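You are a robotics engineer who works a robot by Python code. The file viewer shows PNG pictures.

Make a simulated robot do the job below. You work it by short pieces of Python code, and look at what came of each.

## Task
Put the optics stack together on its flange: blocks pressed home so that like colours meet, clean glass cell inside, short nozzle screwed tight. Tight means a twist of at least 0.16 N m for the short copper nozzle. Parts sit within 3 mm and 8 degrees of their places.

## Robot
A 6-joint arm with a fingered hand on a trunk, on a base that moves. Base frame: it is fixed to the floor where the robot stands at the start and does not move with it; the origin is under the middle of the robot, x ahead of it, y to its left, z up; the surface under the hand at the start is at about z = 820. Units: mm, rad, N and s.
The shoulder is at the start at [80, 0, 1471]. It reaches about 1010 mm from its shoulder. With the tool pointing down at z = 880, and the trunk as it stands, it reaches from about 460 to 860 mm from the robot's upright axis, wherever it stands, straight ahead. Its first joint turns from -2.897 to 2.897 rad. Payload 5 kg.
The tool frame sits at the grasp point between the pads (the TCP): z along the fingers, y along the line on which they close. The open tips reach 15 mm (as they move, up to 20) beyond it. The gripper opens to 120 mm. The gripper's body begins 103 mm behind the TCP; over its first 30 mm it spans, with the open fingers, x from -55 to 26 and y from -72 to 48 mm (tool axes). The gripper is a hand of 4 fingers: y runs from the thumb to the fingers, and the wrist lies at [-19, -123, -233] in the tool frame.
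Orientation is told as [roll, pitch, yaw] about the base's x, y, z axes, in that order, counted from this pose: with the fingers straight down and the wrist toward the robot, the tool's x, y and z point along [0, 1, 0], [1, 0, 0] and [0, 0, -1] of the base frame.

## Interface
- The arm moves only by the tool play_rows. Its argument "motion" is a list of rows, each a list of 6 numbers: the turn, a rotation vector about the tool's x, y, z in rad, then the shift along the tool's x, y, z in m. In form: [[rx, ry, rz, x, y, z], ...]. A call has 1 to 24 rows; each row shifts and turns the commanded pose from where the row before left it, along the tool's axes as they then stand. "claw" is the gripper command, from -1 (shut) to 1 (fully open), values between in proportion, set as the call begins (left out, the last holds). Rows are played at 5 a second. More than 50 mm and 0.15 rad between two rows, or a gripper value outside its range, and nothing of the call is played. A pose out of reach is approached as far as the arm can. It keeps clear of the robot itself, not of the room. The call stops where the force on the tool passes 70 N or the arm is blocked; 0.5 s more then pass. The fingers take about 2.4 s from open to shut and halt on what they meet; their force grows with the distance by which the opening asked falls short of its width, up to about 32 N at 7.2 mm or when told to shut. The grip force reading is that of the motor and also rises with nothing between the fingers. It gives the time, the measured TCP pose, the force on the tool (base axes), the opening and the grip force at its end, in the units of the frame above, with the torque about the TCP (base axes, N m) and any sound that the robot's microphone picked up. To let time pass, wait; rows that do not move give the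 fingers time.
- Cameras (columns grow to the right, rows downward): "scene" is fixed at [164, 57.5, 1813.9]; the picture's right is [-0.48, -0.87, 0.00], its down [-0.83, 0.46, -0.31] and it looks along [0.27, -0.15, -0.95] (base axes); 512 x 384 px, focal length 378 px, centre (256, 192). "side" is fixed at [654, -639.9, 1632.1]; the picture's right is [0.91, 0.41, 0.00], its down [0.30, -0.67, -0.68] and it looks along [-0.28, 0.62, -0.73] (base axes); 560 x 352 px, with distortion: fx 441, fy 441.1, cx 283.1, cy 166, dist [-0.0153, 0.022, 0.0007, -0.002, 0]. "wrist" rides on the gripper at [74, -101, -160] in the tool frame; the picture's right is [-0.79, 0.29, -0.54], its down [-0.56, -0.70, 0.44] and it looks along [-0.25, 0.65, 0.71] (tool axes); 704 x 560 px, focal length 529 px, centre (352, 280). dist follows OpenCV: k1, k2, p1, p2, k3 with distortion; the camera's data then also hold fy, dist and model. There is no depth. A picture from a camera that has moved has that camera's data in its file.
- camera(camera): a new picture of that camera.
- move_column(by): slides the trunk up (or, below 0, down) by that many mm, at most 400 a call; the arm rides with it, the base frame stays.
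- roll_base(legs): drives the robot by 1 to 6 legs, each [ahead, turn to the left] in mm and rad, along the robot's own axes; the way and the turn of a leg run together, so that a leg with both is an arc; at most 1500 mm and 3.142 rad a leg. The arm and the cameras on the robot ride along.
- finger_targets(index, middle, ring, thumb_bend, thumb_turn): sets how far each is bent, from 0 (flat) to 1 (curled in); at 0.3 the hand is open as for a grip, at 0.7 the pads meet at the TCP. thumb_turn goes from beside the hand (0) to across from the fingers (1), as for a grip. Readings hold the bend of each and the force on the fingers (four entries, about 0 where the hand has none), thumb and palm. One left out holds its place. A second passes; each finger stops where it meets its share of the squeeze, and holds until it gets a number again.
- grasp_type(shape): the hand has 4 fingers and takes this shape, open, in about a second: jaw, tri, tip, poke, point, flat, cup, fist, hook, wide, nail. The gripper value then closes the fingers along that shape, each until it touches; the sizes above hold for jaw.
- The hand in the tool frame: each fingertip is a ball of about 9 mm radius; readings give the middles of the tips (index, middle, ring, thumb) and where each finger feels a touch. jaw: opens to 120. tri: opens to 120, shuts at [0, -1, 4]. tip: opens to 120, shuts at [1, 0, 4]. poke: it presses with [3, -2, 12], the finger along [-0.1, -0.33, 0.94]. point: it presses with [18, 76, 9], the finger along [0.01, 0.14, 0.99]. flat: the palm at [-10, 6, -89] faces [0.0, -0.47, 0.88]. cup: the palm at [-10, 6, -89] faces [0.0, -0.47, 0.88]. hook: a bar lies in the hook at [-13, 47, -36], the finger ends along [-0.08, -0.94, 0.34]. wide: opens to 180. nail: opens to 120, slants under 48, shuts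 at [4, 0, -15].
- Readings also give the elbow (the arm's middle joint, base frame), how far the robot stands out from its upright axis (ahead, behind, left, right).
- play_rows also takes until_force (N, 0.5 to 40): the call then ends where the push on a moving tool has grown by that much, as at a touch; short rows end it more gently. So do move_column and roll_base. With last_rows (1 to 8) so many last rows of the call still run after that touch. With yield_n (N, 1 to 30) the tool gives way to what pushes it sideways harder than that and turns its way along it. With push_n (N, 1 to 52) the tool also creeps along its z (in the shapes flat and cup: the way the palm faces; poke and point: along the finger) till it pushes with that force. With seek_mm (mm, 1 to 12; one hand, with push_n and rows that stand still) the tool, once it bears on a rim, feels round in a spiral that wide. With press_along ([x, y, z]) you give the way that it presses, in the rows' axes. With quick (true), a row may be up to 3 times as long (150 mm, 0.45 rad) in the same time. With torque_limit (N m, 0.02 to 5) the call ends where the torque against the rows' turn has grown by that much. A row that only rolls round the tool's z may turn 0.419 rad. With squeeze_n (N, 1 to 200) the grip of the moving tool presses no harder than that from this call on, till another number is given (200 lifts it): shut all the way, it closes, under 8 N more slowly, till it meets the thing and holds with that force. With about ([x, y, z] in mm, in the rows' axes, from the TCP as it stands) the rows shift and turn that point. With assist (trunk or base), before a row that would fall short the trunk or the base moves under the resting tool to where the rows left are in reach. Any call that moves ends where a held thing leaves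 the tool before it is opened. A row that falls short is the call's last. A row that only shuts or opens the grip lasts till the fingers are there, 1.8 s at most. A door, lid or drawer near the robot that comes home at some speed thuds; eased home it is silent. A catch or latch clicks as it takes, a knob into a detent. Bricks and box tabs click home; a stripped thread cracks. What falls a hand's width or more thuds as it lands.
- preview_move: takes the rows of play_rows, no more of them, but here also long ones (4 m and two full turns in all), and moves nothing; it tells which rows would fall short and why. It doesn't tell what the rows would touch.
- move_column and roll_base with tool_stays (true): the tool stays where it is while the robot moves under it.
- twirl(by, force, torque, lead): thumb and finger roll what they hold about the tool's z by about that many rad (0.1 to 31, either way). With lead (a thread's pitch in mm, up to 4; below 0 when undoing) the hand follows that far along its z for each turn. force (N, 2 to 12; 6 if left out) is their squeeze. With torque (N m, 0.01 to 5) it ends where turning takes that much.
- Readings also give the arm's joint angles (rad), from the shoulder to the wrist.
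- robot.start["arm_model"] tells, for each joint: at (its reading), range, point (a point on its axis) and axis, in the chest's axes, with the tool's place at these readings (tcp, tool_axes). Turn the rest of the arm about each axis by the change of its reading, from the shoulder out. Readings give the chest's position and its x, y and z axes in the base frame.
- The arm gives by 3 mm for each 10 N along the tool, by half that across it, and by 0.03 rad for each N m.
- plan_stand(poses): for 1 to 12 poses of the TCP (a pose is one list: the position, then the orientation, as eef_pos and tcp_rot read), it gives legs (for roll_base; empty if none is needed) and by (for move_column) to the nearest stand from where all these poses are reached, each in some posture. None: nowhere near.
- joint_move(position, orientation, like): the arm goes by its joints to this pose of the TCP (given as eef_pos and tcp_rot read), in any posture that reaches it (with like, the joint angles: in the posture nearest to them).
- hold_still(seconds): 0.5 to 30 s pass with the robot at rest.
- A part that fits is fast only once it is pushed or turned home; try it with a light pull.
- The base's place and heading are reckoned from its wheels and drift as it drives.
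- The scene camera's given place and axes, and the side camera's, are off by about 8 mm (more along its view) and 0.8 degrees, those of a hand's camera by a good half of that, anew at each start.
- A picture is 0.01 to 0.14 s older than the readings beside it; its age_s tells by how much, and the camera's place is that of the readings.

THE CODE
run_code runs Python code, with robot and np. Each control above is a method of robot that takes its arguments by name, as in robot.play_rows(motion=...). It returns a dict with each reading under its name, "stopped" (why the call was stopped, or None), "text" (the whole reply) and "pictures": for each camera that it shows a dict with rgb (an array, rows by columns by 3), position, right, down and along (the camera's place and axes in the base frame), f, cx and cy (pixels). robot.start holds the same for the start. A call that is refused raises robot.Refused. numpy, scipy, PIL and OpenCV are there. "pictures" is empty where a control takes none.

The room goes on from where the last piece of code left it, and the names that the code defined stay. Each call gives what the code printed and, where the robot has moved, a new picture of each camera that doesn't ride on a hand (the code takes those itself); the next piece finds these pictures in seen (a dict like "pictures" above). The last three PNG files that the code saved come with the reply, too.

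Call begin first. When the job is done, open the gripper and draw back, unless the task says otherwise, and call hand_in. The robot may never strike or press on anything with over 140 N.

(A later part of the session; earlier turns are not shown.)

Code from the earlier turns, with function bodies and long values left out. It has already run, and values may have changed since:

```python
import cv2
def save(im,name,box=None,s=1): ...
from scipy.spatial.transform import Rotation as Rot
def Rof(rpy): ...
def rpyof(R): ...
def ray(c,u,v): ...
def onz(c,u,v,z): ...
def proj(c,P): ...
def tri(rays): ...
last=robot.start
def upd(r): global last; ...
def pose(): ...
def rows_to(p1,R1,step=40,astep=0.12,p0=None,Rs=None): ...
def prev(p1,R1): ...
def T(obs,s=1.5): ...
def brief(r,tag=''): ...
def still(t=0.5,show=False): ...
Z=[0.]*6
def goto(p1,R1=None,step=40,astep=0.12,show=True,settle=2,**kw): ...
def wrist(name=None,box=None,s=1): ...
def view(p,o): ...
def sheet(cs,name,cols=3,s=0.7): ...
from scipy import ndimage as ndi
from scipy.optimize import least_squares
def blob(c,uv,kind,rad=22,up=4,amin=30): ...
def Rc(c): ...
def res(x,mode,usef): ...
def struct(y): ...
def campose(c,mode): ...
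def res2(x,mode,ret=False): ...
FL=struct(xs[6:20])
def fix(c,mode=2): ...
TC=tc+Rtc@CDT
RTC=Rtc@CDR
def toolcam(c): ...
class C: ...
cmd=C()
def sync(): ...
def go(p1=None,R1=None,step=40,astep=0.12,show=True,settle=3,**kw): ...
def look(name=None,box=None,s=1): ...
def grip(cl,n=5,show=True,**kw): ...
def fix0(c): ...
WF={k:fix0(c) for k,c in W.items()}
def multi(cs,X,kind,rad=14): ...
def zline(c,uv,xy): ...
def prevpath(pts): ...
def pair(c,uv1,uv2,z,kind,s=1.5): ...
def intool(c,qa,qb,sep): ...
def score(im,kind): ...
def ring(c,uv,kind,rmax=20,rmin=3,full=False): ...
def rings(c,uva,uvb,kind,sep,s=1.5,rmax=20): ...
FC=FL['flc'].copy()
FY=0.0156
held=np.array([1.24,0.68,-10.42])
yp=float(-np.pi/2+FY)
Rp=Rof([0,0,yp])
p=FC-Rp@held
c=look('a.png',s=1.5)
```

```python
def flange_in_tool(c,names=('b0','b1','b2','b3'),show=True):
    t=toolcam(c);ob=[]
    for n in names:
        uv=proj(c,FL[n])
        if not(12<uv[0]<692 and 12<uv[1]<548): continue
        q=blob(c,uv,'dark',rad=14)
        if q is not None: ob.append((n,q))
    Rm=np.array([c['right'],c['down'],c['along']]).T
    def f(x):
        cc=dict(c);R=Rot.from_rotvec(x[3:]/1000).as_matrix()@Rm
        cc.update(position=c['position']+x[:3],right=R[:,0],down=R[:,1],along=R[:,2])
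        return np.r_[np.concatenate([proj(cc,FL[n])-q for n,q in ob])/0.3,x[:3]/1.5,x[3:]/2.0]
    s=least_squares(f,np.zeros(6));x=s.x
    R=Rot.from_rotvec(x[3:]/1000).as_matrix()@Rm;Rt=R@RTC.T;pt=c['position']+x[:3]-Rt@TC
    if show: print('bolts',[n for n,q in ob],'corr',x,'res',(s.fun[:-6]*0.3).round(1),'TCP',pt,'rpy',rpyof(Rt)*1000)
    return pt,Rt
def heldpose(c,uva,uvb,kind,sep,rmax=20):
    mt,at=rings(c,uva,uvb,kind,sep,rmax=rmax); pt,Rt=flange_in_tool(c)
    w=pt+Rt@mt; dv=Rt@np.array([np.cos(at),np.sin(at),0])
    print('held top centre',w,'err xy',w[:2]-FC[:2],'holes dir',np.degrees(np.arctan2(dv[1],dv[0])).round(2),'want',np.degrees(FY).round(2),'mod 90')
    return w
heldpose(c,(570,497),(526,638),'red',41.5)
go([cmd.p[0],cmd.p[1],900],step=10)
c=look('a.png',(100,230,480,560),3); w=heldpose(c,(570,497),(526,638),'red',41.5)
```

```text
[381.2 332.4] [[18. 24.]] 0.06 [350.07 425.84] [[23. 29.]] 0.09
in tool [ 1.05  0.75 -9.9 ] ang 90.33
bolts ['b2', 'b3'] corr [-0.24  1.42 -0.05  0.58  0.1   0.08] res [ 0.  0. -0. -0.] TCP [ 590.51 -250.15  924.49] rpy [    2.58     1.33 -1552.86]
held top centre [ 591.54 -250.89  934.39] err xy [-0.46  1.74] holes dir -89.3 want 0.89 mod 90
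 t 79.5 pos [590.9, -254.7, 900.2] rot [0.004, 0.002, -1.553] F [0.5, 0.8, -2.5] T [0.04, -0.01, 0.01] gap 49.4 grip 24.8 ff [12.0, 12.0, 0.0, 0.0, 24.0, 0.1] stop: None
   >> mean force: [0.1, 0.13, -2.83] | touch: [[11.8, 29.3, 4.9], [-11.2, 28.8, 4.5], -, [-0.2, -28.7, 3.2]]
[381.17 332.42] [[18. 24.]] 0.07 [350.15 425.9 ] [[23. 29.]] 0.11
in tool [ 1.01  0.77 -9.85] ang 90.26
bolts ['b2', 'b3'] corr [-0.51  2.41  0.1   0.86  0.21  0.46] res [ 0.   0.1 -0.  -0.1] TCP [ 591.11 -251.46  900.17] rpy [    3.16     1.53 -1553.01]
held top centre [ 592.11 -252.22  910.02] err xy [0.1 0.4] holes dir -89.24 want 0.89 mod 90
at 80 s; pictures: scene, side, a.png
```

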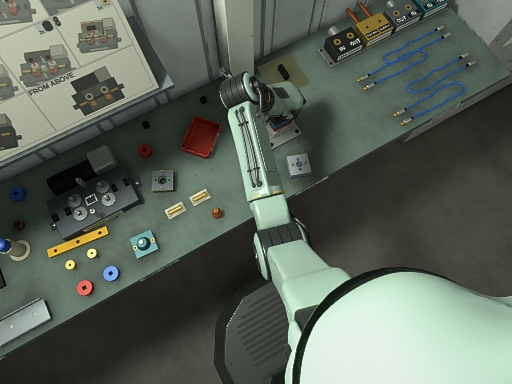

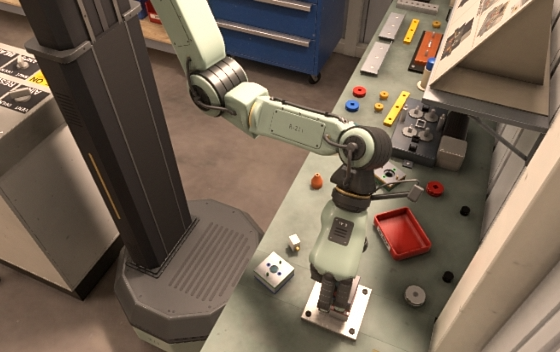

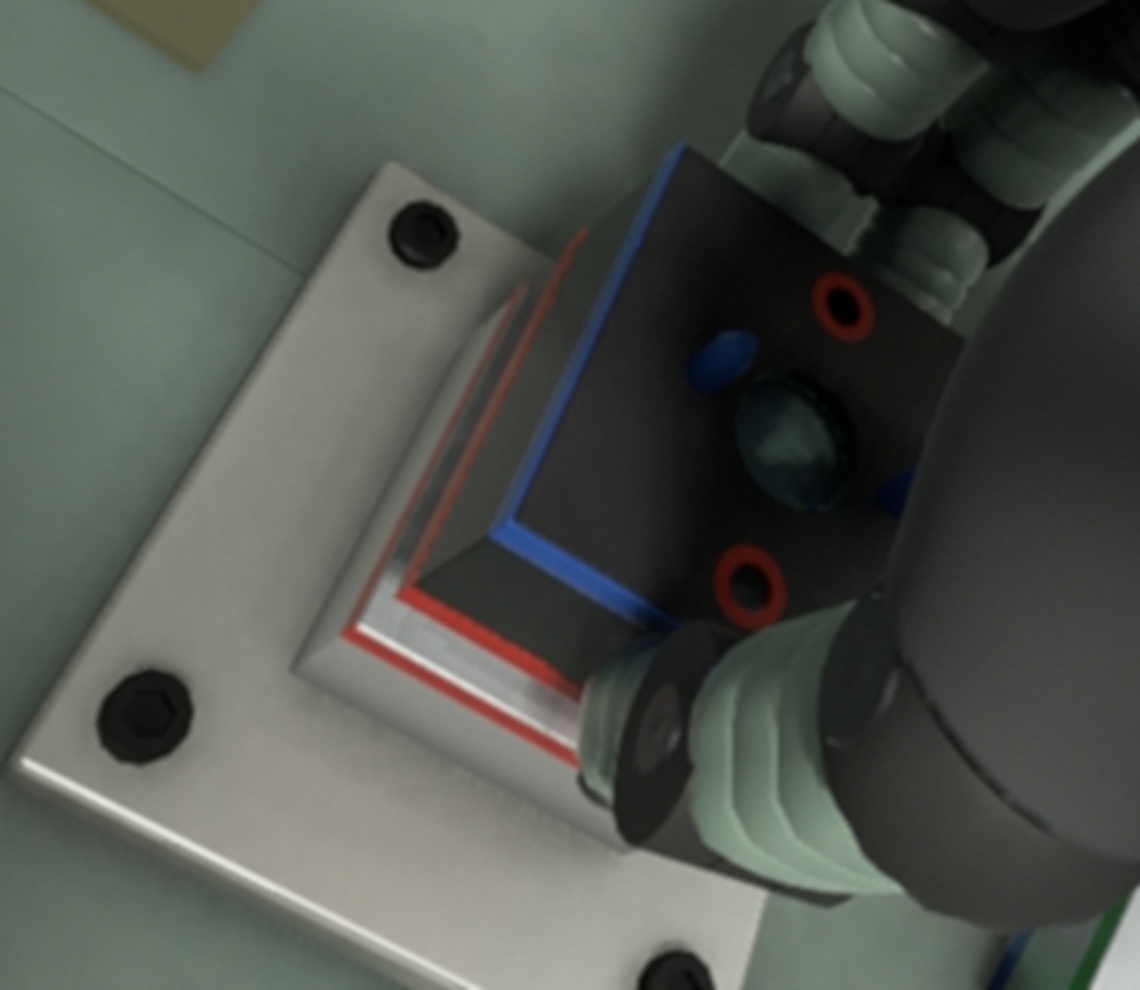

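```python
r=go([cmd.p[0],cmd.p[1]-0.3,880],step=1.2,until_force=6,settle=0)
still(0.6,True)
c=look('a.png',(100,230,480,560),3); w=heldpose(c,(570,497),(526,638),'red',41.5)
```

```text
t 83.3 pos [589.7, -252.3, 887.3] rot [0.002, 0.001, -1.553] F [1.1, 0.3, -0.4] T [0.01, -0.01, -0.02] gap 49.4 grip 24.5 ff [12.2, 12.2, 0.0, 0.0, 24.0, 0.0] stop: stopped in row 14: the force on the tool changed by as much as was asked; the commanded pose now lies on the row's line, as far along as the tool got
   >> touch: [[12.4, 28.8, 5.8], [-10.9, 28.7, 4.3], -, [-0.1, -28.6, 3.0]] | heard: snap | stopped in row 14: the force on the tool changed by as much as was asked; the commanded pose now lies on the row's line, as far along as the tool got
still t 84.4 pos [589.7, -252.1, 887.3] rot [0.004, 0.001, -1.553] F [1.1, -3.5, -0.8] T [-0.06, 0.01, 0.01] gap 49.4 grip 25.1 ff [13.1, 13.0, 0.1, 0.0, 23.1, 0.0] stop: None
   >> mean force: [0.97, -2.81, -0.36] | touch: [[11.8, 29.9, 5.5], [-11.0, 30.2, 5.4], -, [-0.3, -27.9, 3.8]]
[381.18 331.72] [[18. 25.]] 0.07 [350.26 425.17] [[23. 29.]] 0.08
in tool [ 1.15  0.95 -9.99] ang 90.2
bolts ['b2', 'b3'] corr [ 0.68  1.33  0.79  0.13 -0.22  0.32] res [-0.   0.1  0.  -0.1] TCP [ 591.36 -250.94  887.89] rpy [    3.23    -0.33 -1552.56]
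held top centre [ 592.49 -251.86  897.89] err xy [0.49 0.76] holes dir -89.16 want 0.89 mod 90
at 85 s; pictures: scene, side, a.png
```

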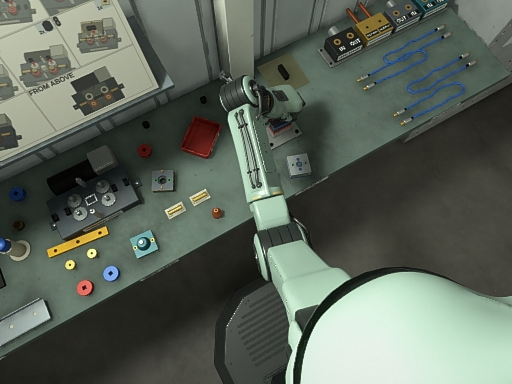

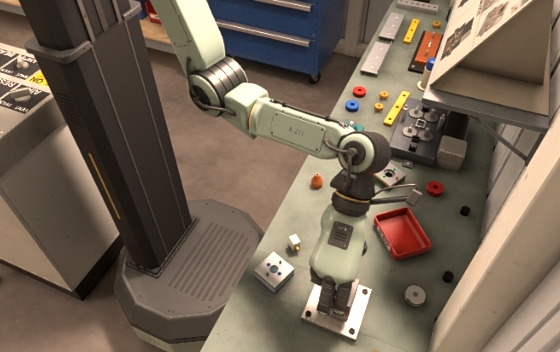

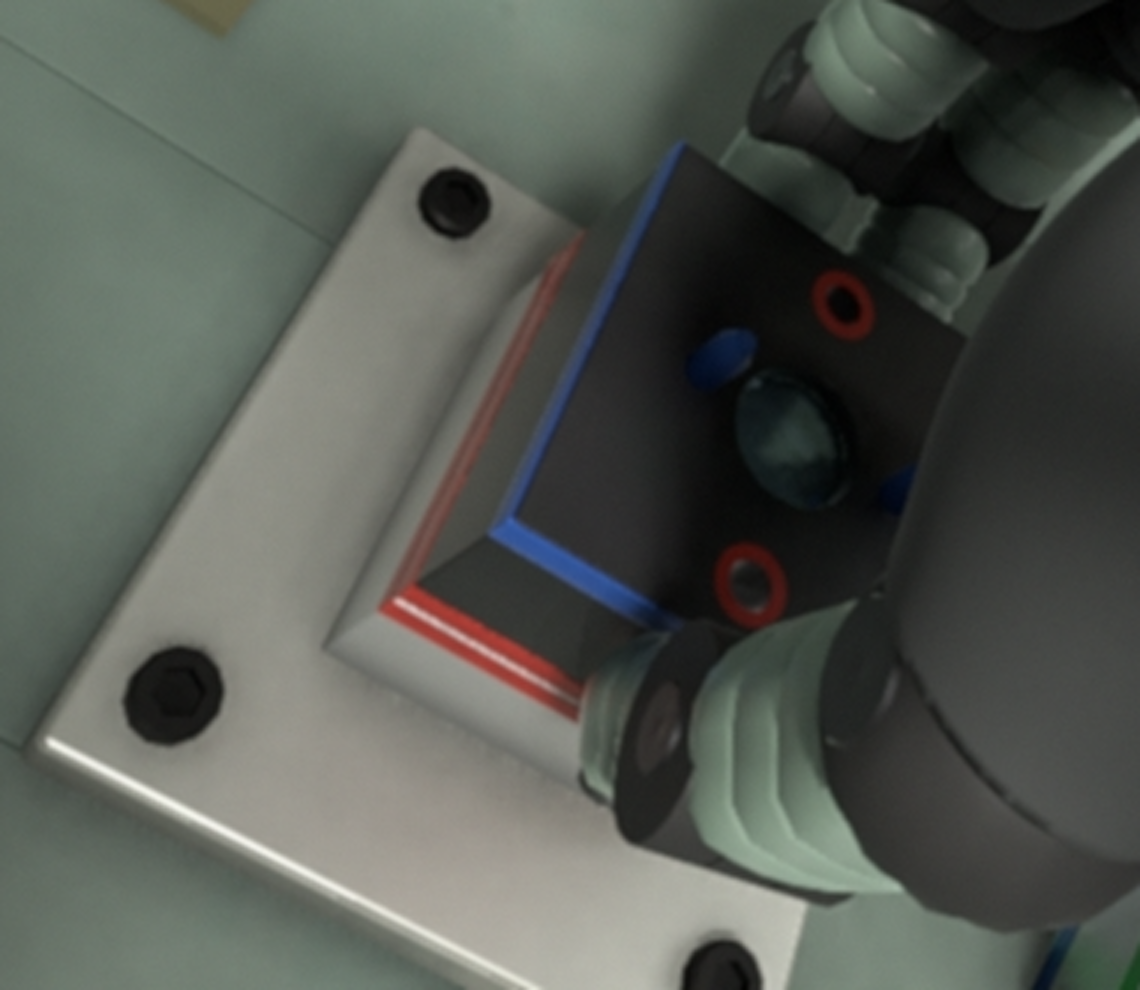

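```python
for pn in (12,22):
    r=upd(robot.play_rows(motion=[Z]*8,push_n=pn,squeeze_n=200)); brief(r,'push%d'%pn)
    c=fix(wrist('a.png' if pn==12 else 'b.png',(100,230,480,560),3)); w=heldpose(c,(570,497),(526,638),'red',41.5)
```

```text
push12 t 86.9 pos [589.8, -252.0, 887.4] rot [0.006, -0.006, -1.554] F [0.9, -0.1, 11.0] T [-0.07, -0.01, 0.02] gap 47.9 grip 31.9 ff [16.2, 15.8, 0.0, 0.0, 32.3, 0.0] stop: None
   >> mean force: [0.5, -0.41, 7.59] | touch: [[11.0, 29.3, 5.6], [-11.5, 29.9, 4.8], -, [-0.1, -27.1, 2.9]]
[382.37 330.88] [[18. 25.]] 0.07 [351.85 424.15] [[23. 29.]] 0.09
in tool [  0.81   1.5  -10.15] ang 90.1
bolts ['b2', 'b3'] corr [ 0.56  1.37  0.08  0.44 -0.21  0.6 ] res [ 0.   0.1 -0.  -0.1] TCP [ 591.58 -250.63  887.41] rpy [    6.05    -5.9  -1553.12]
held top centre [ 592.36 -252.05  897.58] err xy [0.35 0.57] holes dir -89.09 want 0.89 mod 90
push22 t 88.7 pos [589.6, -252.4, 887.0] rot [0.01, -0.007, -1.556] F [-1.3, 0.5, 18.2] T [-0.02, 0.03, -0.03] gap 48.0 grip 31.4 ff [15.2, 17.0, 0.0, 0.1, 32.6, 0.0] stop: None
   >> mean force: [-1.27, 0.57, 17.66] | touch: [[11.7, 29.3, 4.8], [-10.9, 28.7, 3.2], -, [-0.3, -29.6, 3.2]]
[382.43 330.8 ] [[18. 25.]] 0.08 [352.09 424.47] [[23. 29.]] 0.08
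in tool [  0.93   1.24 -10.53] ang 89.95
bolts ['b2', 'b3'] corr [ 0.39  1.28 -0.03  0.48 -0.15  0.76] res [ 0.   0.1 -0.1 -0.1] TCP [ 591.47 -250.92  886.93] rpy [   10.22    -5.81 -1555.44]
held top centre [ 592.31 -252.08  897.48] err xy [0.3  0.54] holes dir -89.07 want 0.89 mod 90
at 89 s; pictures: scene, side, a.png, b.png
```

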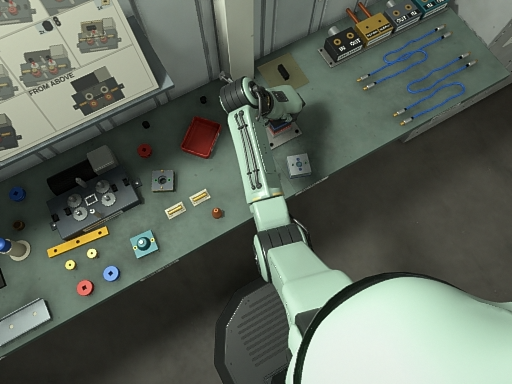

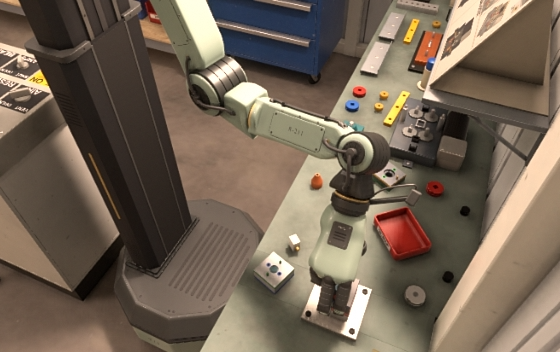

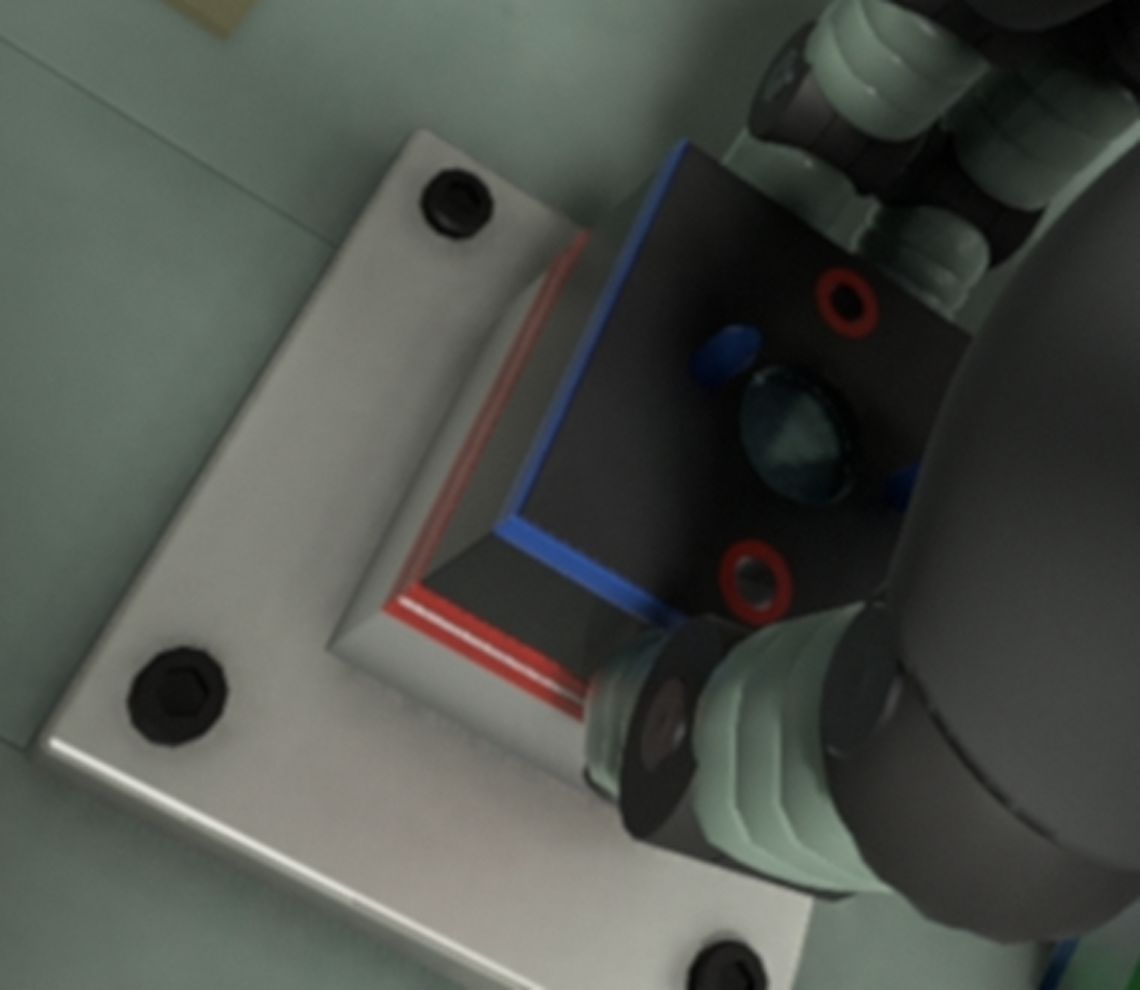

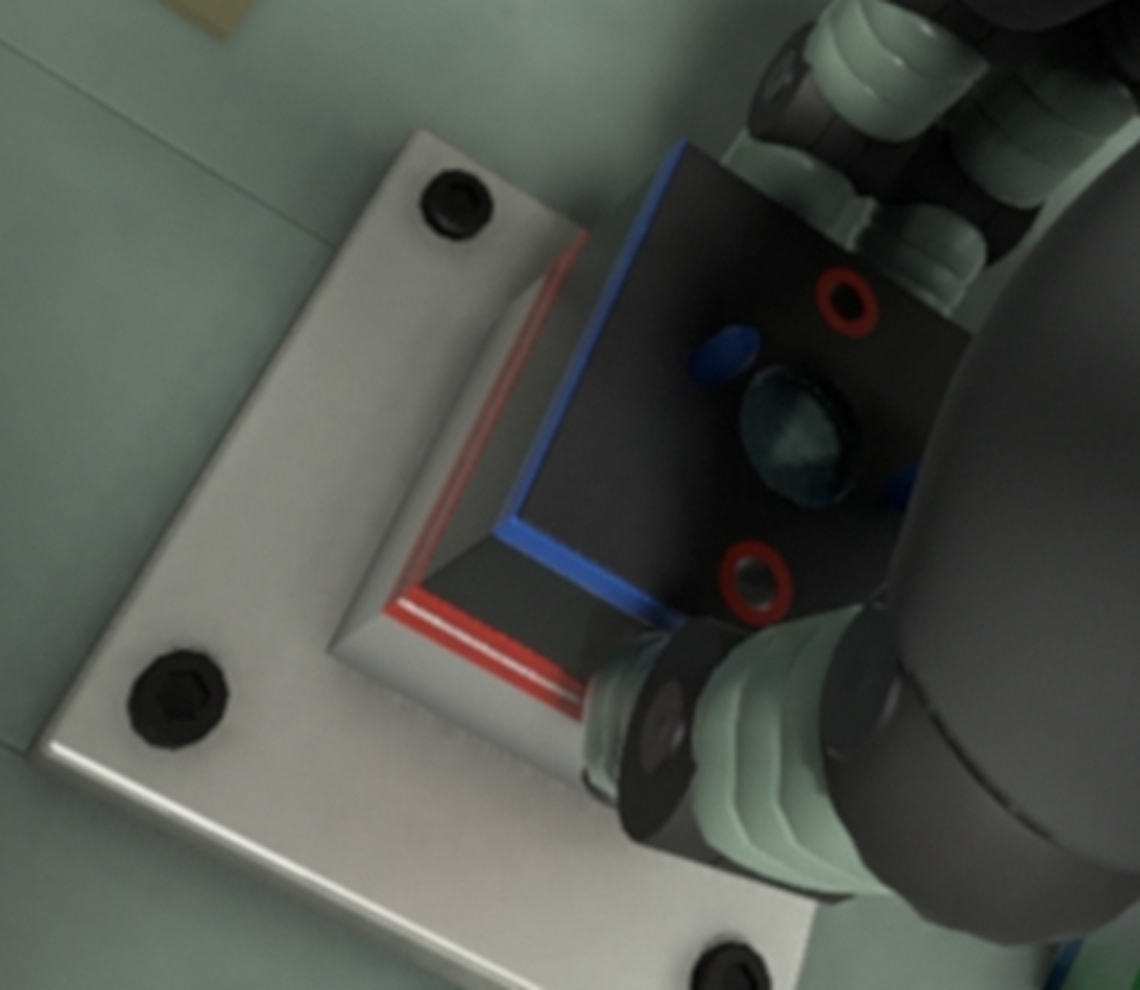

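```python
for pn in (32,40):
    r=upd(robot.play_rows(motion=[Z]*10,push_n=pn)); brief(r,'push%d'%pn)
    c=fix(wrist('a.png' if pn==32 else 'b.png',(100,230,480,560),3)); w=heldpose(c,(570,497),(526,638),'red',41.5)
    if w[2]<896: break
```

```text
push32 t 90.9 pos [591.5, -251.9, 886.8] rot [0.015, -0.007, -1.557] F [-4.0, -0.5, 29.5] T [0.04, 0.01, -0.07] gap 48.1 grip 32.1 ff [16.2, 18.7, 0.0, 0.1, 34.3, 0.0] stop: None
   >> mean force: [-3.39, 0.54, 28.04] | touch: [[10.5, 29.0, 5.0], [-10.9, 29.0, 4.4], -, [-0.4, -28.7, 2.5]]
[383.42 330.74] [[18. 25.]] 0.07 [353.21 424.7 ] [[23. 29.]] 0.06
in tool [  0.79   1.06 -11.12] ang 89.91
bolts ['b2', 'b3'] corr [-0.46  0.98 -0.17  0.51  0.17  0.99] res [ 0.1  0.1 -0.1 -0.1] TCP [ 591.66 -251.02  886.45] rpy [   14.28    -6.39 -1556.56]
held top centre [ 592.31 -251.99  897.58] err xy [0.31 0.63] holes dir -89.1 want 0.89 mod 90
push40 t 93.1 pos [591.7, -253.6, 882.7] rot [0.018, -0.011, -1.557] F [-3.2, -0.2, 35.6] T [-0.02, 0.05, -0.09] gap 48.5 grip 31.7 ff [16.1, 19.0, 0.0, 0.0, 35.2, 0.1] stop: None
   >> mean force: [-4.74, 0.72, 34.77] | touch: [[11.3, 28.9, 4.5], [-10.3, 28.9, 4.1], -, [-0.6, -29.8, 3.6]]
[389.07 328.86] [[18. 25.]] 0.08 [359.73 423.68] [[23. 29.]] 0.06
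in tool [  0.02   1.1  -13.94] ang 89.73
bolts ['b2', 'b3'] corr [-0.02  1.16  0.31  0.33  0.02  0.77] res [ 0.1  0.1 -0.1 -0.1] TCP [ 592.29 -251.37  883.08] rpy [   18.14   -11.15 -1556.62]
held top centre [ 592.07 -252.32  897.03] err xy [0.06 0.3 ] holes dir -88.92 want 0.89 mod 90
at 93 s; pictures: scene, side, a.png, b.png
```

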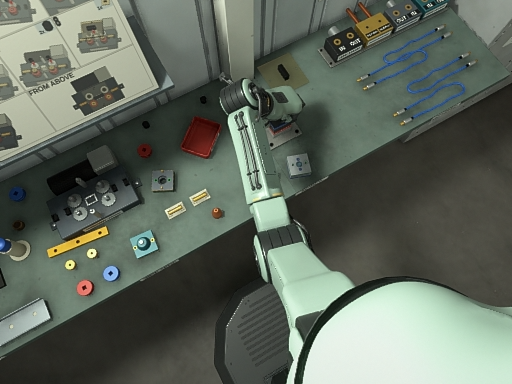

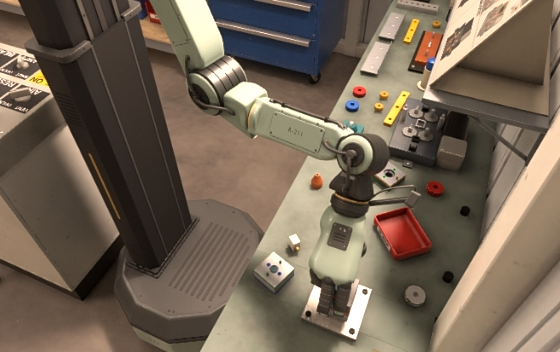

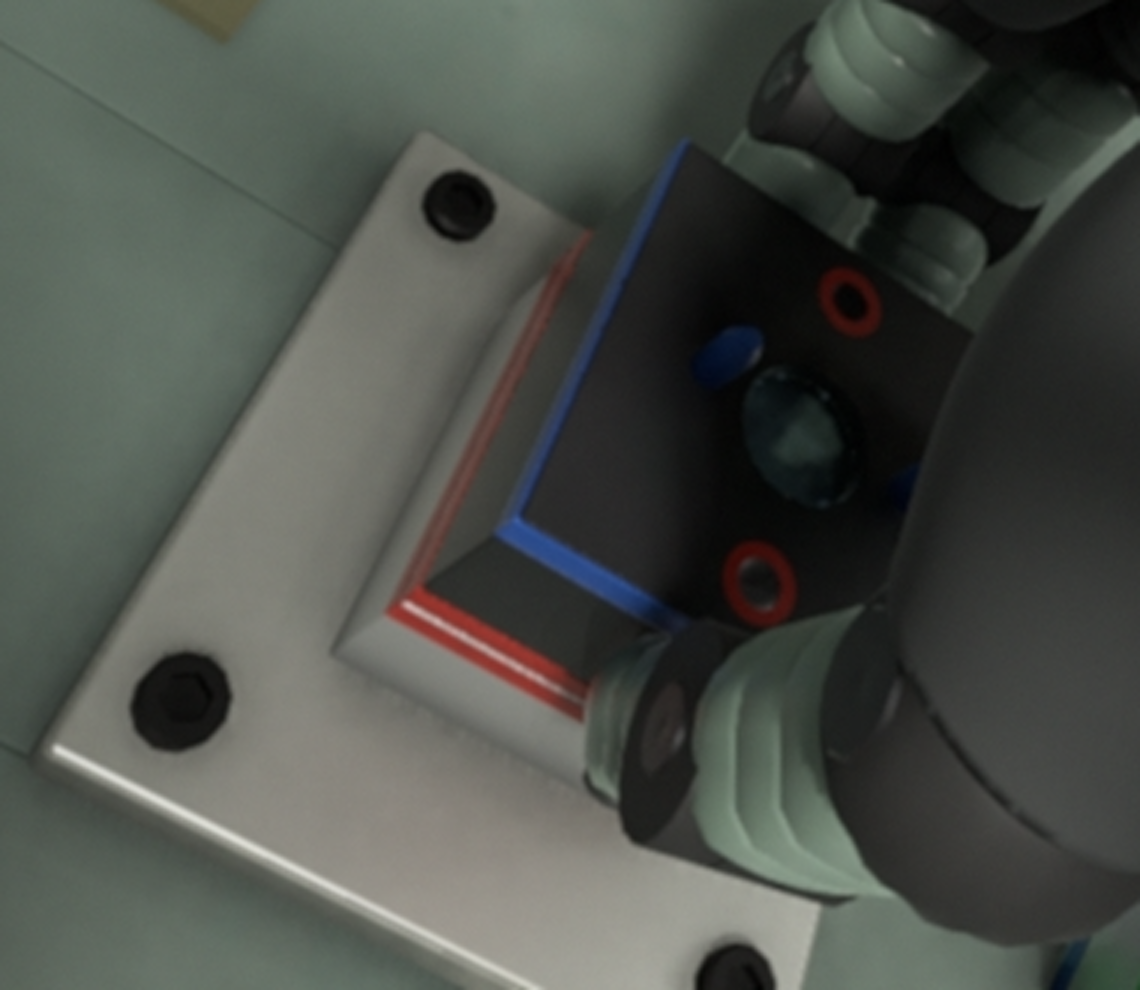

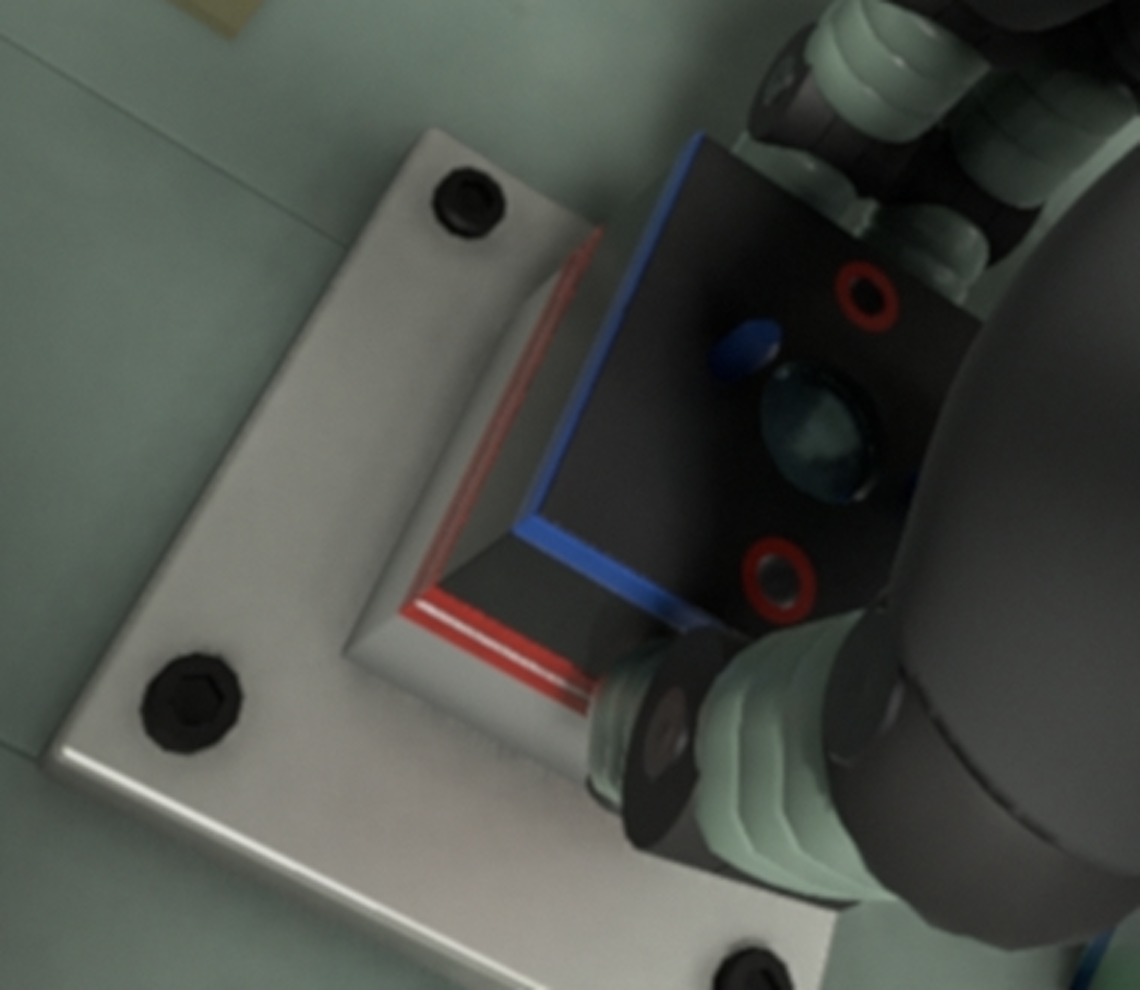

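```python
def up(mm,n=1,settle=3,**kw):
    R=pose()[1]; v=R.T@np.array([0,0,mm/n/1000])
    r=upd(robot.play_rows(motion=[[0,0,0]+[float(x) for x in v]]*n+[Z]*settle,**kw)); brief(r,'up%g'%mm); return r
def mf(r): return np.array(r['mean force'])
r=up(8,4)
for i in range(8):
    r=up(1.0)
    if mf(r)[2]<-7: break
c=fix(wrist('a.png',(100,230,480,560),3)); w=heldpose(c,(583,493),(540,636),'red',41.5)
```

```text
up8 t 94.6 pos [591.6, -253.8, 882.9] rot [0.012, -0.01, -1.559] F [-2.3, -1.7, 21.4] T [0.0, 0.0, 0.01] gap 48.4 grip 32.1 ff [16.5, 17.8, 0.0, 0.0, 32.6, 0.0] stop: None
   >> mean force: [-1.17, -1.74, 21.6] | touch: [[11.5, 28.6, 3.6], [-11.1, 29.8, 4.3], -, [0.6, -28.4, 3.0]]
up1 t 95.5 pos [591.5, -253.7, 882.9] rot [0.012, -0.013, -1.56] F [-0.9, -2.1, 18.7] T [-0.04, 0.0, -0.03] gap 48.4 grip 32.0 ff [16.5, 17.7, 0.0, 0.1, 32.1, 0.0] stop: None
   >> mean force: [-0.9, -2.22, 19.25] | touch: [[10.4, 29.0, 4.3], [-11.5, 28.7, 4.2], -, [0.3, -29.0, 3.3]]
up1 t 96.4 pos [591.5, -253.7, 883.0] rot [0.012, -0.013, -1.56] F [-1.0, -1.6, 18.2] T [-0.06, -0.01, -0.01] gap 48.4 grip 32.3 ff [16.4, 17.6, 0.0, 0.1, 31.8, 0.0] stop: None
   >> mean force: [-0.76, -2.33, 17.39] | touch: [[11.0, 28.8, 4.0], [-11.2, 29.5, 4.1], -, [0.2, -28.4, 2.4]]
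up1 t 97.3 pos [591.6, -253.7, 883.0] rot [0.01, -0.011, -1.56] F [-3.0, -1.3, 19.1] T [-0.08, 0.01, -0.03] gap 48.4 grip 31.8 ff [16.1, 17.5, 0.0, 0.0, 32.2, 0.1] stop: None
   >> mean force: [-2.04, -1.44, 17.66] | touch: [[11.0, 29.3, 4.6], [-10.0, 29.7, 4.5], -, [0.1, -29.3, 2.7]]
up1 t 98.2 pos [591.6, -253.7, 883.1] rot [0.009, -0.013, -1.557] F [-0.5, -2.0, 14.6] T [-0.06, -0.02, -0.02] gap 48.3 grip 31.7 ff [16.1, 17.2, 0.0, 0.0, 32.0, 0.1] stop: None
   >> mean force: [-1.6, -1.52, 14.62] | touch: [[10.5, 29.5, 4.3], [-10.3, 28.6, 4.0], -, [0.3, -29.2, 3.1]]
up1 t 99.1 pos [591.6, -253.7, 883.1] rot [0.009, -0.013, -1.557] F [-1.1, -1.0, 15.0] T [-0.08, -0.01, -0.06] gap 48.3 grip 32.3 ff [16.0, 17.4, 0.0, 0.0, 31.8, 0.0] stop: None
   >> mean force: [-1.21, -1.48, 14.95] | touch: [[11.8, 28.5, 4.1], [-11.0, 28.3, 4.2], -, [0.3, -28.7, 3.3]]
up1 t 100.0 pos [591.5, -253.7, 883.2] rot [0.009, -0.013, -1.557] F [-1.6, -1.8, 12.8] T [-0.09, 0.02, -0.01] gap 48.3 grip 31.8 ff [16.0, 17.1, 0.0, 0.0, 31.4, 0.0] stop: None
   >> mean force: [-1.13, -1.79, 12.51] | touch: [[10.8, 28.3, 5.2], [-10.5, 28.8, 3.6], -, [0.4, -28.9, 2.8]]
up1 t 100.9 pos [592.2, -253.4, 882.5] rot [0.009, -0.013, -1.557] F [-1.0, -1.5, 10.4] T [-0.05, 0.01, -0.03] gap 48.3 grip 31.9 ff [16.0, 17.0, 0.0, 0.0, 31.2, 0.0] stop: None
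   >> mean force: [-0.68, -1.3, 10.93] | touch: [[11.5, 28.8, 4.4], [-10.5, 28.8, 4.1], -, [0.2, -29.2, 3.4]]
up1 t 101.8 pos [592.2, -253.3, 882.6] rot [0.007, -0.013, -1.557] F [-1.0, -2.1, 8.6] T [-0.15, 0.0, 0.0] gap 48.0 grip 32.1 ff [15.9, 16.9, 0.0, 0.0, 30.7, 0.0] stop: None
   >> mean force: [-0.46, -2.06, 9.2] | touch: [[10.9, 29.7, 4.6], [-10.8, 29.3, 4.4], -, [-0.6, -28.1, 2.7]]
[388.03 329.25] [[18. 25.]] 0.09 [358.7  424.05] [[23. 29.]] 0.07
in tool [  0.13   1.06 -13.44] ang 89.67
bolts ['b2', 'b3'] corr [ 0.07  1.12  0.29  0.24 -0.01  0.16] res [-0.  0. -0. -0.] TCP [ 592.09 -251.42  883.46] rpy [    6.61   -11.78 -1557.24]
held top centre [ 592.14 -252.31  896.92] err xy [0.14 0.31] holes dir -88.89 want 0.89 mod 90
at 102 s; pictures: scene, side, a.png
```

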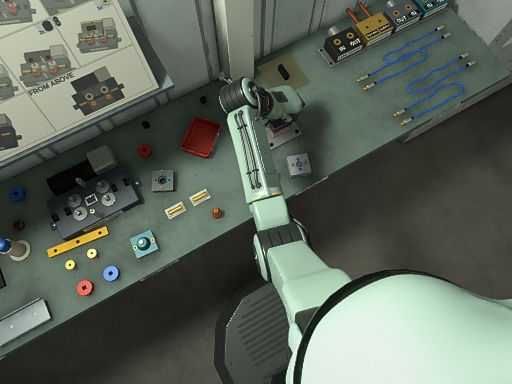

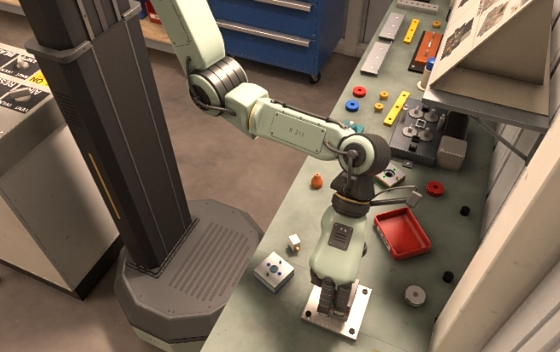

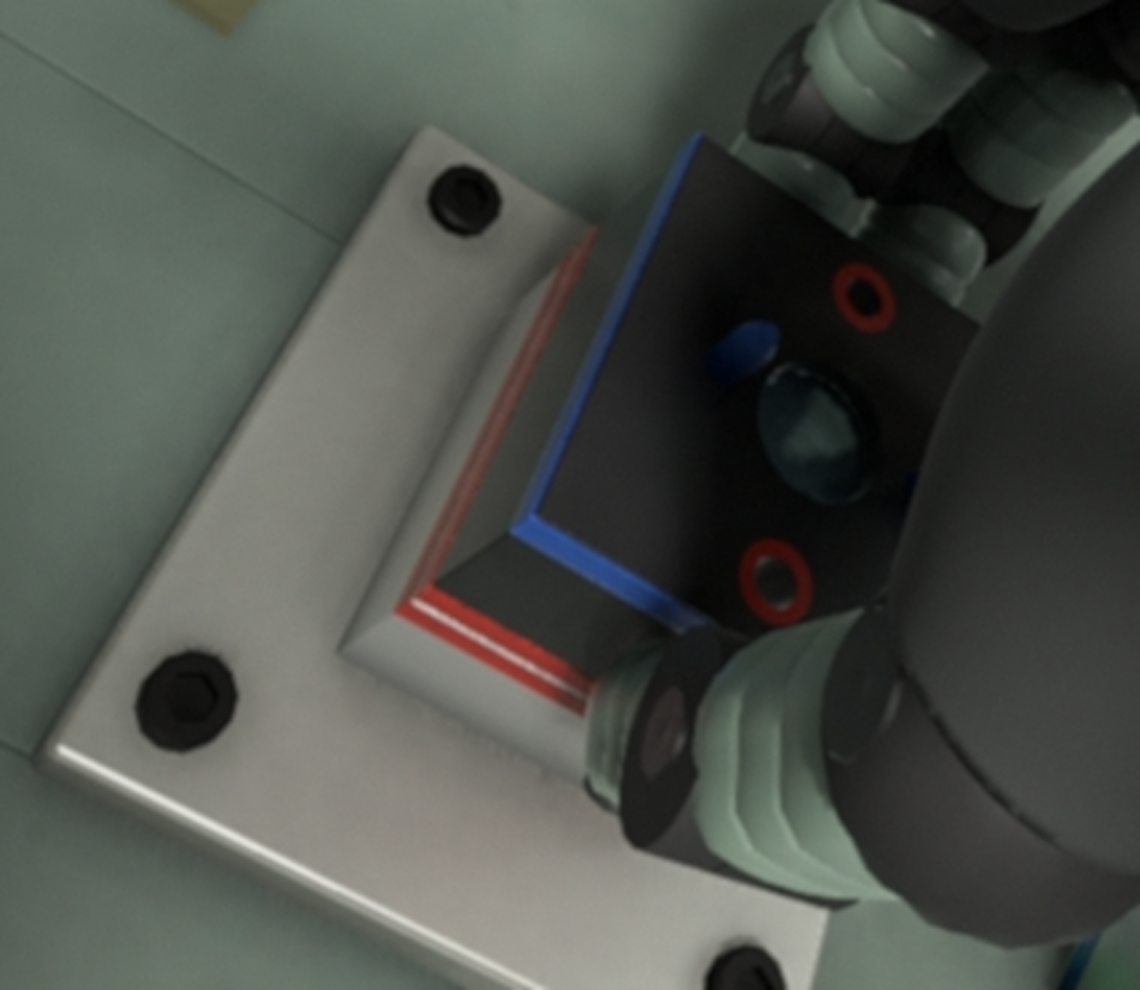

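```python
def up(mm,n=1,settle=3,**kw):
    R=pose()[1]; v=R.T@np.array([0,0,mm/n/1000])
    r=upd(robot.play_rows(motion=[[0,0,0]+[float(x) for x in v]]*n+[Z]*settle,**kw)); print('up',mm,r['eef_pos'],r.get('mean force'),r['stopped'],[l for l in r['text'].split('\n') if 'heard' in l]); return r
r=up(4,2)
for i in range(7):
    r=up(1.3)
    if mf(r)[2]<-6.5: break
c=fix(wrist('a.png',(100,230,480,560),3)); w=heldpose(c,(583,493),(540,636),'red',41.5)
```

```text
up 4 [591.8, -253.2, 883.0] [2.56, -2.54, 0.95] None []
up 1.3 [591.9, -253.7, 884.3] [1.67, -2.81, -0.21] None []
up 1.3 [591.7, -253.4, 884.5] [3.07, -4.31, -2.47] None []
up 1.3 [591.8, -253.5, 884.8] [3.12, -2.06, -4.02] None []
up 1.3 [591.6, -252.8, 884.3] [3.5, -2.16, -7.62] None []
[385.85 328.99] [[18. 25.]] 0.08 [355.72 423.19] [[23. 29.]] 0.13
in tool [  0.82   1.15 -12.72] ang 89.98
bolts ['b2', 'b3'] corr [-0.09  1.87  0.57  0.46  0.06  0.78] res [ 0.   0.1 -0.1 -0.1] TCP [ 591.51 -251.    884.69] rpy [    1.3     -5.46 -1555.69]
held top centre [ 592.32 -252.07  897.42] err xy [0.32 0.56] holes dir -89.11 want 0.89 mod 90
at 107 s; pictures: scene, side, a.png
```

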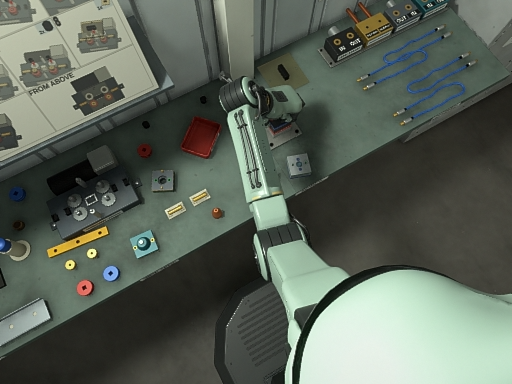

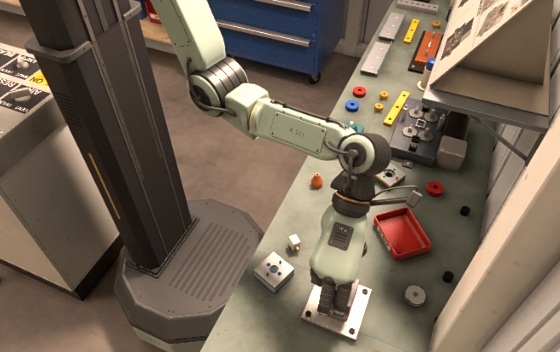

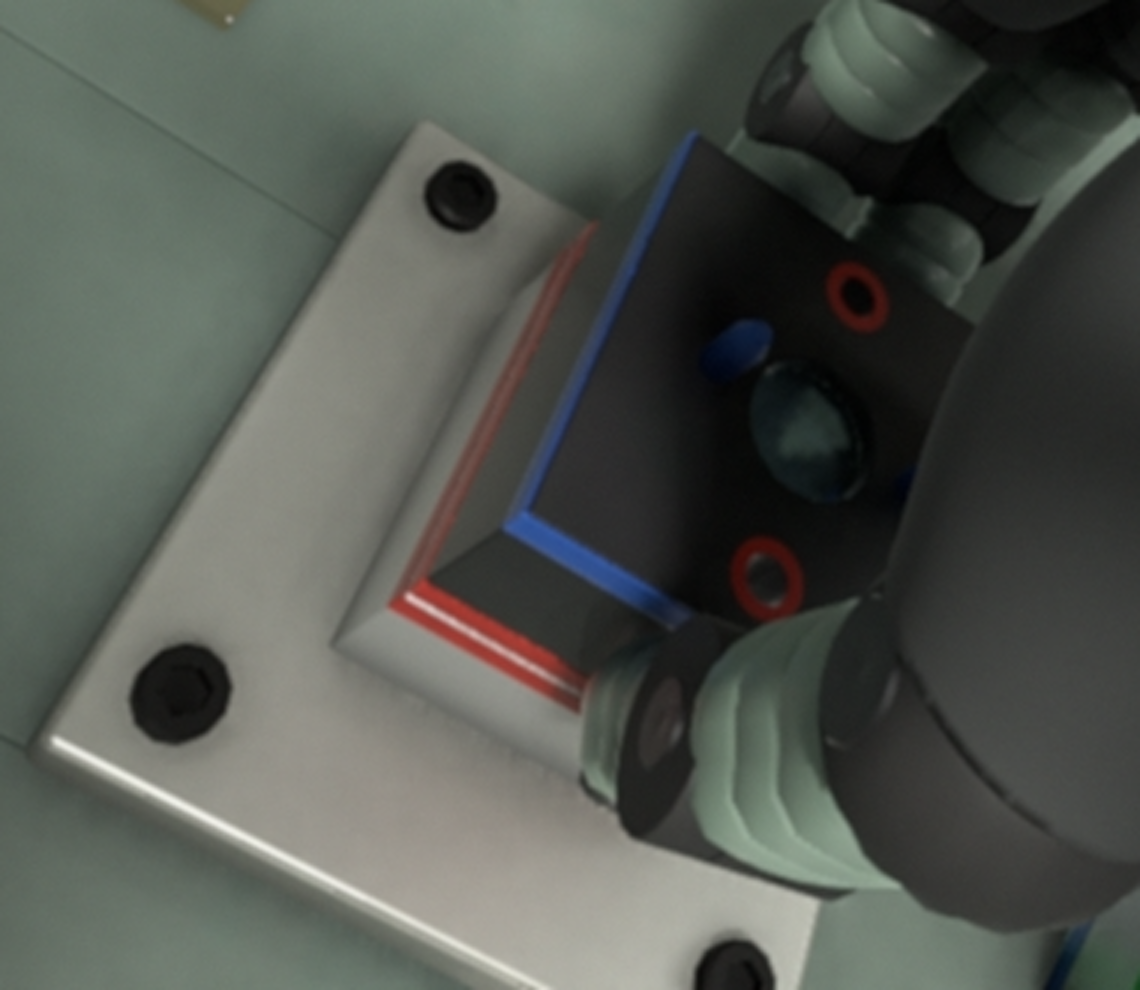

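```python
up(-3.5,2)
grip(0.35,n=5)
sync()
go(cmd.p+[0,0,55],step=12)
go([520,-280,950],[0,0,-0.3],step=30,astep=0.12)
print(prevpath([([500,-310,905],[0,-0.5,0.0])]))
go([510,-310,905],[0,-0.5,0.0],step=20,astep=0.08)
c=look('a.png',s=1.5)
```

```text
up -3.5 [591.7, -252.8, 883.9] [2.44, -1.41, 0.15] None []
 t 110.0 pos [589.7, -252.5, 883.8] rot [0.003, -0.003, -1.556] F [-0.5, -0.4, -0.3] T [0.01, -0.01, 0.01] gap 82.7 grip 0.1 ff [0.0, 0.1, 0.1, 0.0, 0.0, 0.1] stop: None
   >> mean force: [0.64, -0.31, 0.43]
   tips [[10.9, 49.0, 5.2], [-11.2, 49.7, 4.7], [-33.1, -8.0, -66.4], [-0.5, -51.0, 4.5]]
 t 112.2 pos [591.1, -251.0, 937.8] rot [0.003, -0.003, -1.556] F [0.2, -0.6, 0.0] T [0.0, 0.0, 0.0] gap 82.6 grip 0.1 ff [0.1, 0.0, 0.1, 0.0, 0.0, 0.0] stop: None
   >> mean force: [-0.14, 0.0, 0.57]
 t 115.1 pos [520.1, -278.7, 950.0] rot [0.001, -0.005, -0.299] F [0.6, -0.7, 0.1] T [-0.04, 0.0, 0.01] gap 82.6 grip 0.1 ff [0.0, 0.0, 0.1, 0.0, 0.1, 0.1] stop: None
   >> mean force: [0.02, 0.02, 0.17]
(2, 'every row is in reach')
 t 117.4 pos [510.1, -309.9, 904.4] rot [0.002, -0.503, -0.003] F [0.5, -0.6, 0.9] T [0.03, 0.0, 0.0] gap 82.6 grip 0.0 ff [0.1, 0.0, 0.1, 0.1, 0.0, 0.1] stop: None
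   >> mean force: [-0.03, 0.18, 0.13]
at 118 s; pictures: scene, side, a.png
```

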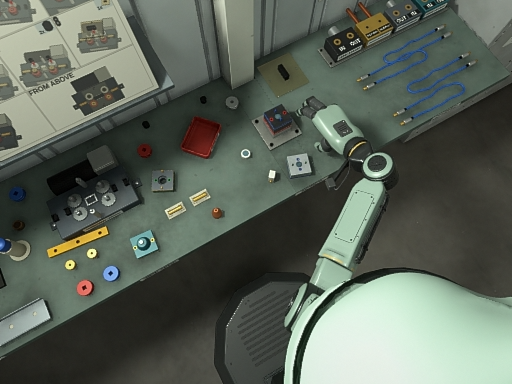

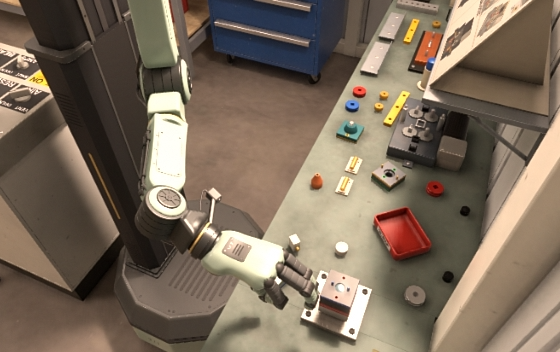

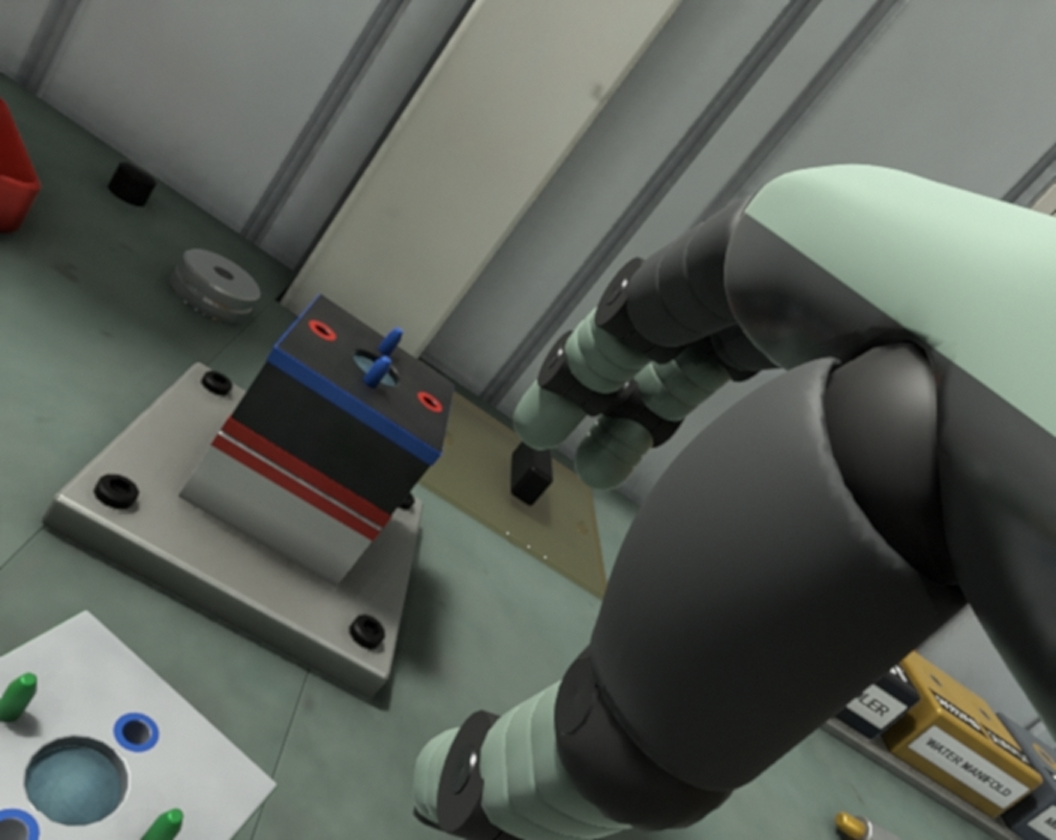

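```python
save(c,'a.png',(110,180,320,400),5)
def profile(c,x,y,z0,z1):
    zs=np.arange(z0,z1,0.25);uv=proj(c,np.c_[np.full_like(zs,x),np.full_like(zs,y),zs])
    return zs,np.array([ndi.map_coordinates(c['rgb'][...,k].astype(float),[uv[:,1]-.5,uv[:,0]-.5],order=1) for k in range(3)]).T
zs,pr=profile(c,FC[0]-28.5,FC[1],852,902)
for z,p_ in zip(zs[::2],pr[::2]): print(z,p_.round(0),end=' | ')
save(WF['b'],'b.png',(110,220,300,400),6)
```

```text
852.0 [101. 106.  99.] | 852.5 [101. 106.  99.] | 853.0 [101. 106.  99.] | 853.5 [101. 107. 100.] | 854.0 [102. 107. 100.] | 854.5 [105. 103.  97.] | 855.0 [103.  90.  84.] | 855.5 [95. 67. 61.] | 856.0 [86. 43. 37.] | 856.5 [88. 35. 30.] | 857.0 [92. 34. 29.] | 857.5 [93. 33. 28.] | 858.0 [93. 34. 28.] | 858.5 [91. 33. 28.] | 859.0 [88. 34. 29.] | 859.5 [88. 43. 39.] | 860.0 [101.  70.  66.] | 860.5 [112.  95.  91.] | 861.0 [106.  94.  90.] | 861.5 [86. 66. 62.] | 862.0 [76. 40. 36.] | 862.5 [80. 31. 27.] | 863.0 [85. 29. 25.] | 863.5 [87. 28. 24.] | 864.0 [88. 29. 24.] | 864.5 [89. 30. 25.] | 865.0 [90. 30. 25.] | 865.5 [90. 29. 25.] | 866.0 [89. 29. 25.] | 866.5 [83. 31. 26.] | 867.0 [66. 28. 24.] | 867.5 [45. 24. 21.] | 868.0 [30. 23. 21.] | 868.5 [25. 25. 22.] | 869.0 [23. 25. 23.] | 869.5 [22. 25. 23.] | 870.0 [22. 25. 23.] | 870.5 [23. 25. 24.] | 871.0 [22. 24. 24.] | 871.5 [22. 25. 24.] | 872.0 [23. 25. 24.] | 872.5 [22. 25. 23.] | 873.0 [22. 25. 23.] | 873.5 [22. 25. 22.] | 874.0 [22. 25. 22.] | 874.5 [23. 25. 22.] | 875.0 [23. 25. 22.] | 875.5 [23. 25. 23.] | 876.0 [23. 25. 23.] | 876.5 [23. 25. 23.] | 877.0 [23. 24. 22.] | 877.5 [23. 25. 23.] | 878.0 [23. 26. 23.] | 878.5 [21. 25. 22.] | 879.0 [22. 25. 22.] | 879.5 [22. 25. 23.] | 880.0 [22. 25. 22.] | 880.5 [22. 25. 21.] | 881.0 [22. 26. 22.] | 881.5 [22. 26. 22.] |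 882.0 [23. 26. 23.] | 882.5 [23. 26. 23.] | 883.0 [22. 26. 22.] | 883.5 [22. 26. 23.] | 884.0 [23. 26. 23.] | 884.5 [23. 26. 24.] | 885.0 [23. 27. 24.] | 885.5 [23. 27. 24.] | 886.0 [24. 28. 25.] | 886.5 [24. 28. 25.] | 887.0 [25. 28. 26.] | 887.5 [25. 29. 26.] | 888.0 [25. 29. 27.] | 888.5 [25. 29. 30.] | 889.0 [24. 31. 38.] | 889.5 [26. 37. 54.] | 890.0 [29. 44. 72.] | 890.5 [30. 50. 85.] | 891.0 [30. 51. 90.] | 891.5 [30. 51. 90.] | 892.0 [30. 51. 90.] | 892.5 [30. 51. 90.] | 893.0 [28. 50. 89.] | 893.5 [28. 50. 90.] | 894.0 [30. 52. 95.] | 894.5 [37. 57. 97.] | 895.0 [42. 56. 88.] | 895.5 [43. 51. 69.] | 896.0 [44. 48. 56.] | 896.5 [45. 48. 50.] | 897.0 [43. 47. 49.] | 897.5 [42. 45. 48.] | 898.0 [41. 43. 47.] | 898.5 [40. 42. 46.] | 899.0 [39. 40. 44.] | 899.5 [37. 37. 41.] | 900.0 [35. 35. 40.] | 900.5 [25. 26. 36.] | 901.0 [12. 18. 33.] | 901.5 [ 6. 16. 35.] |
at 118 s; pictures: a.png, b.png
```

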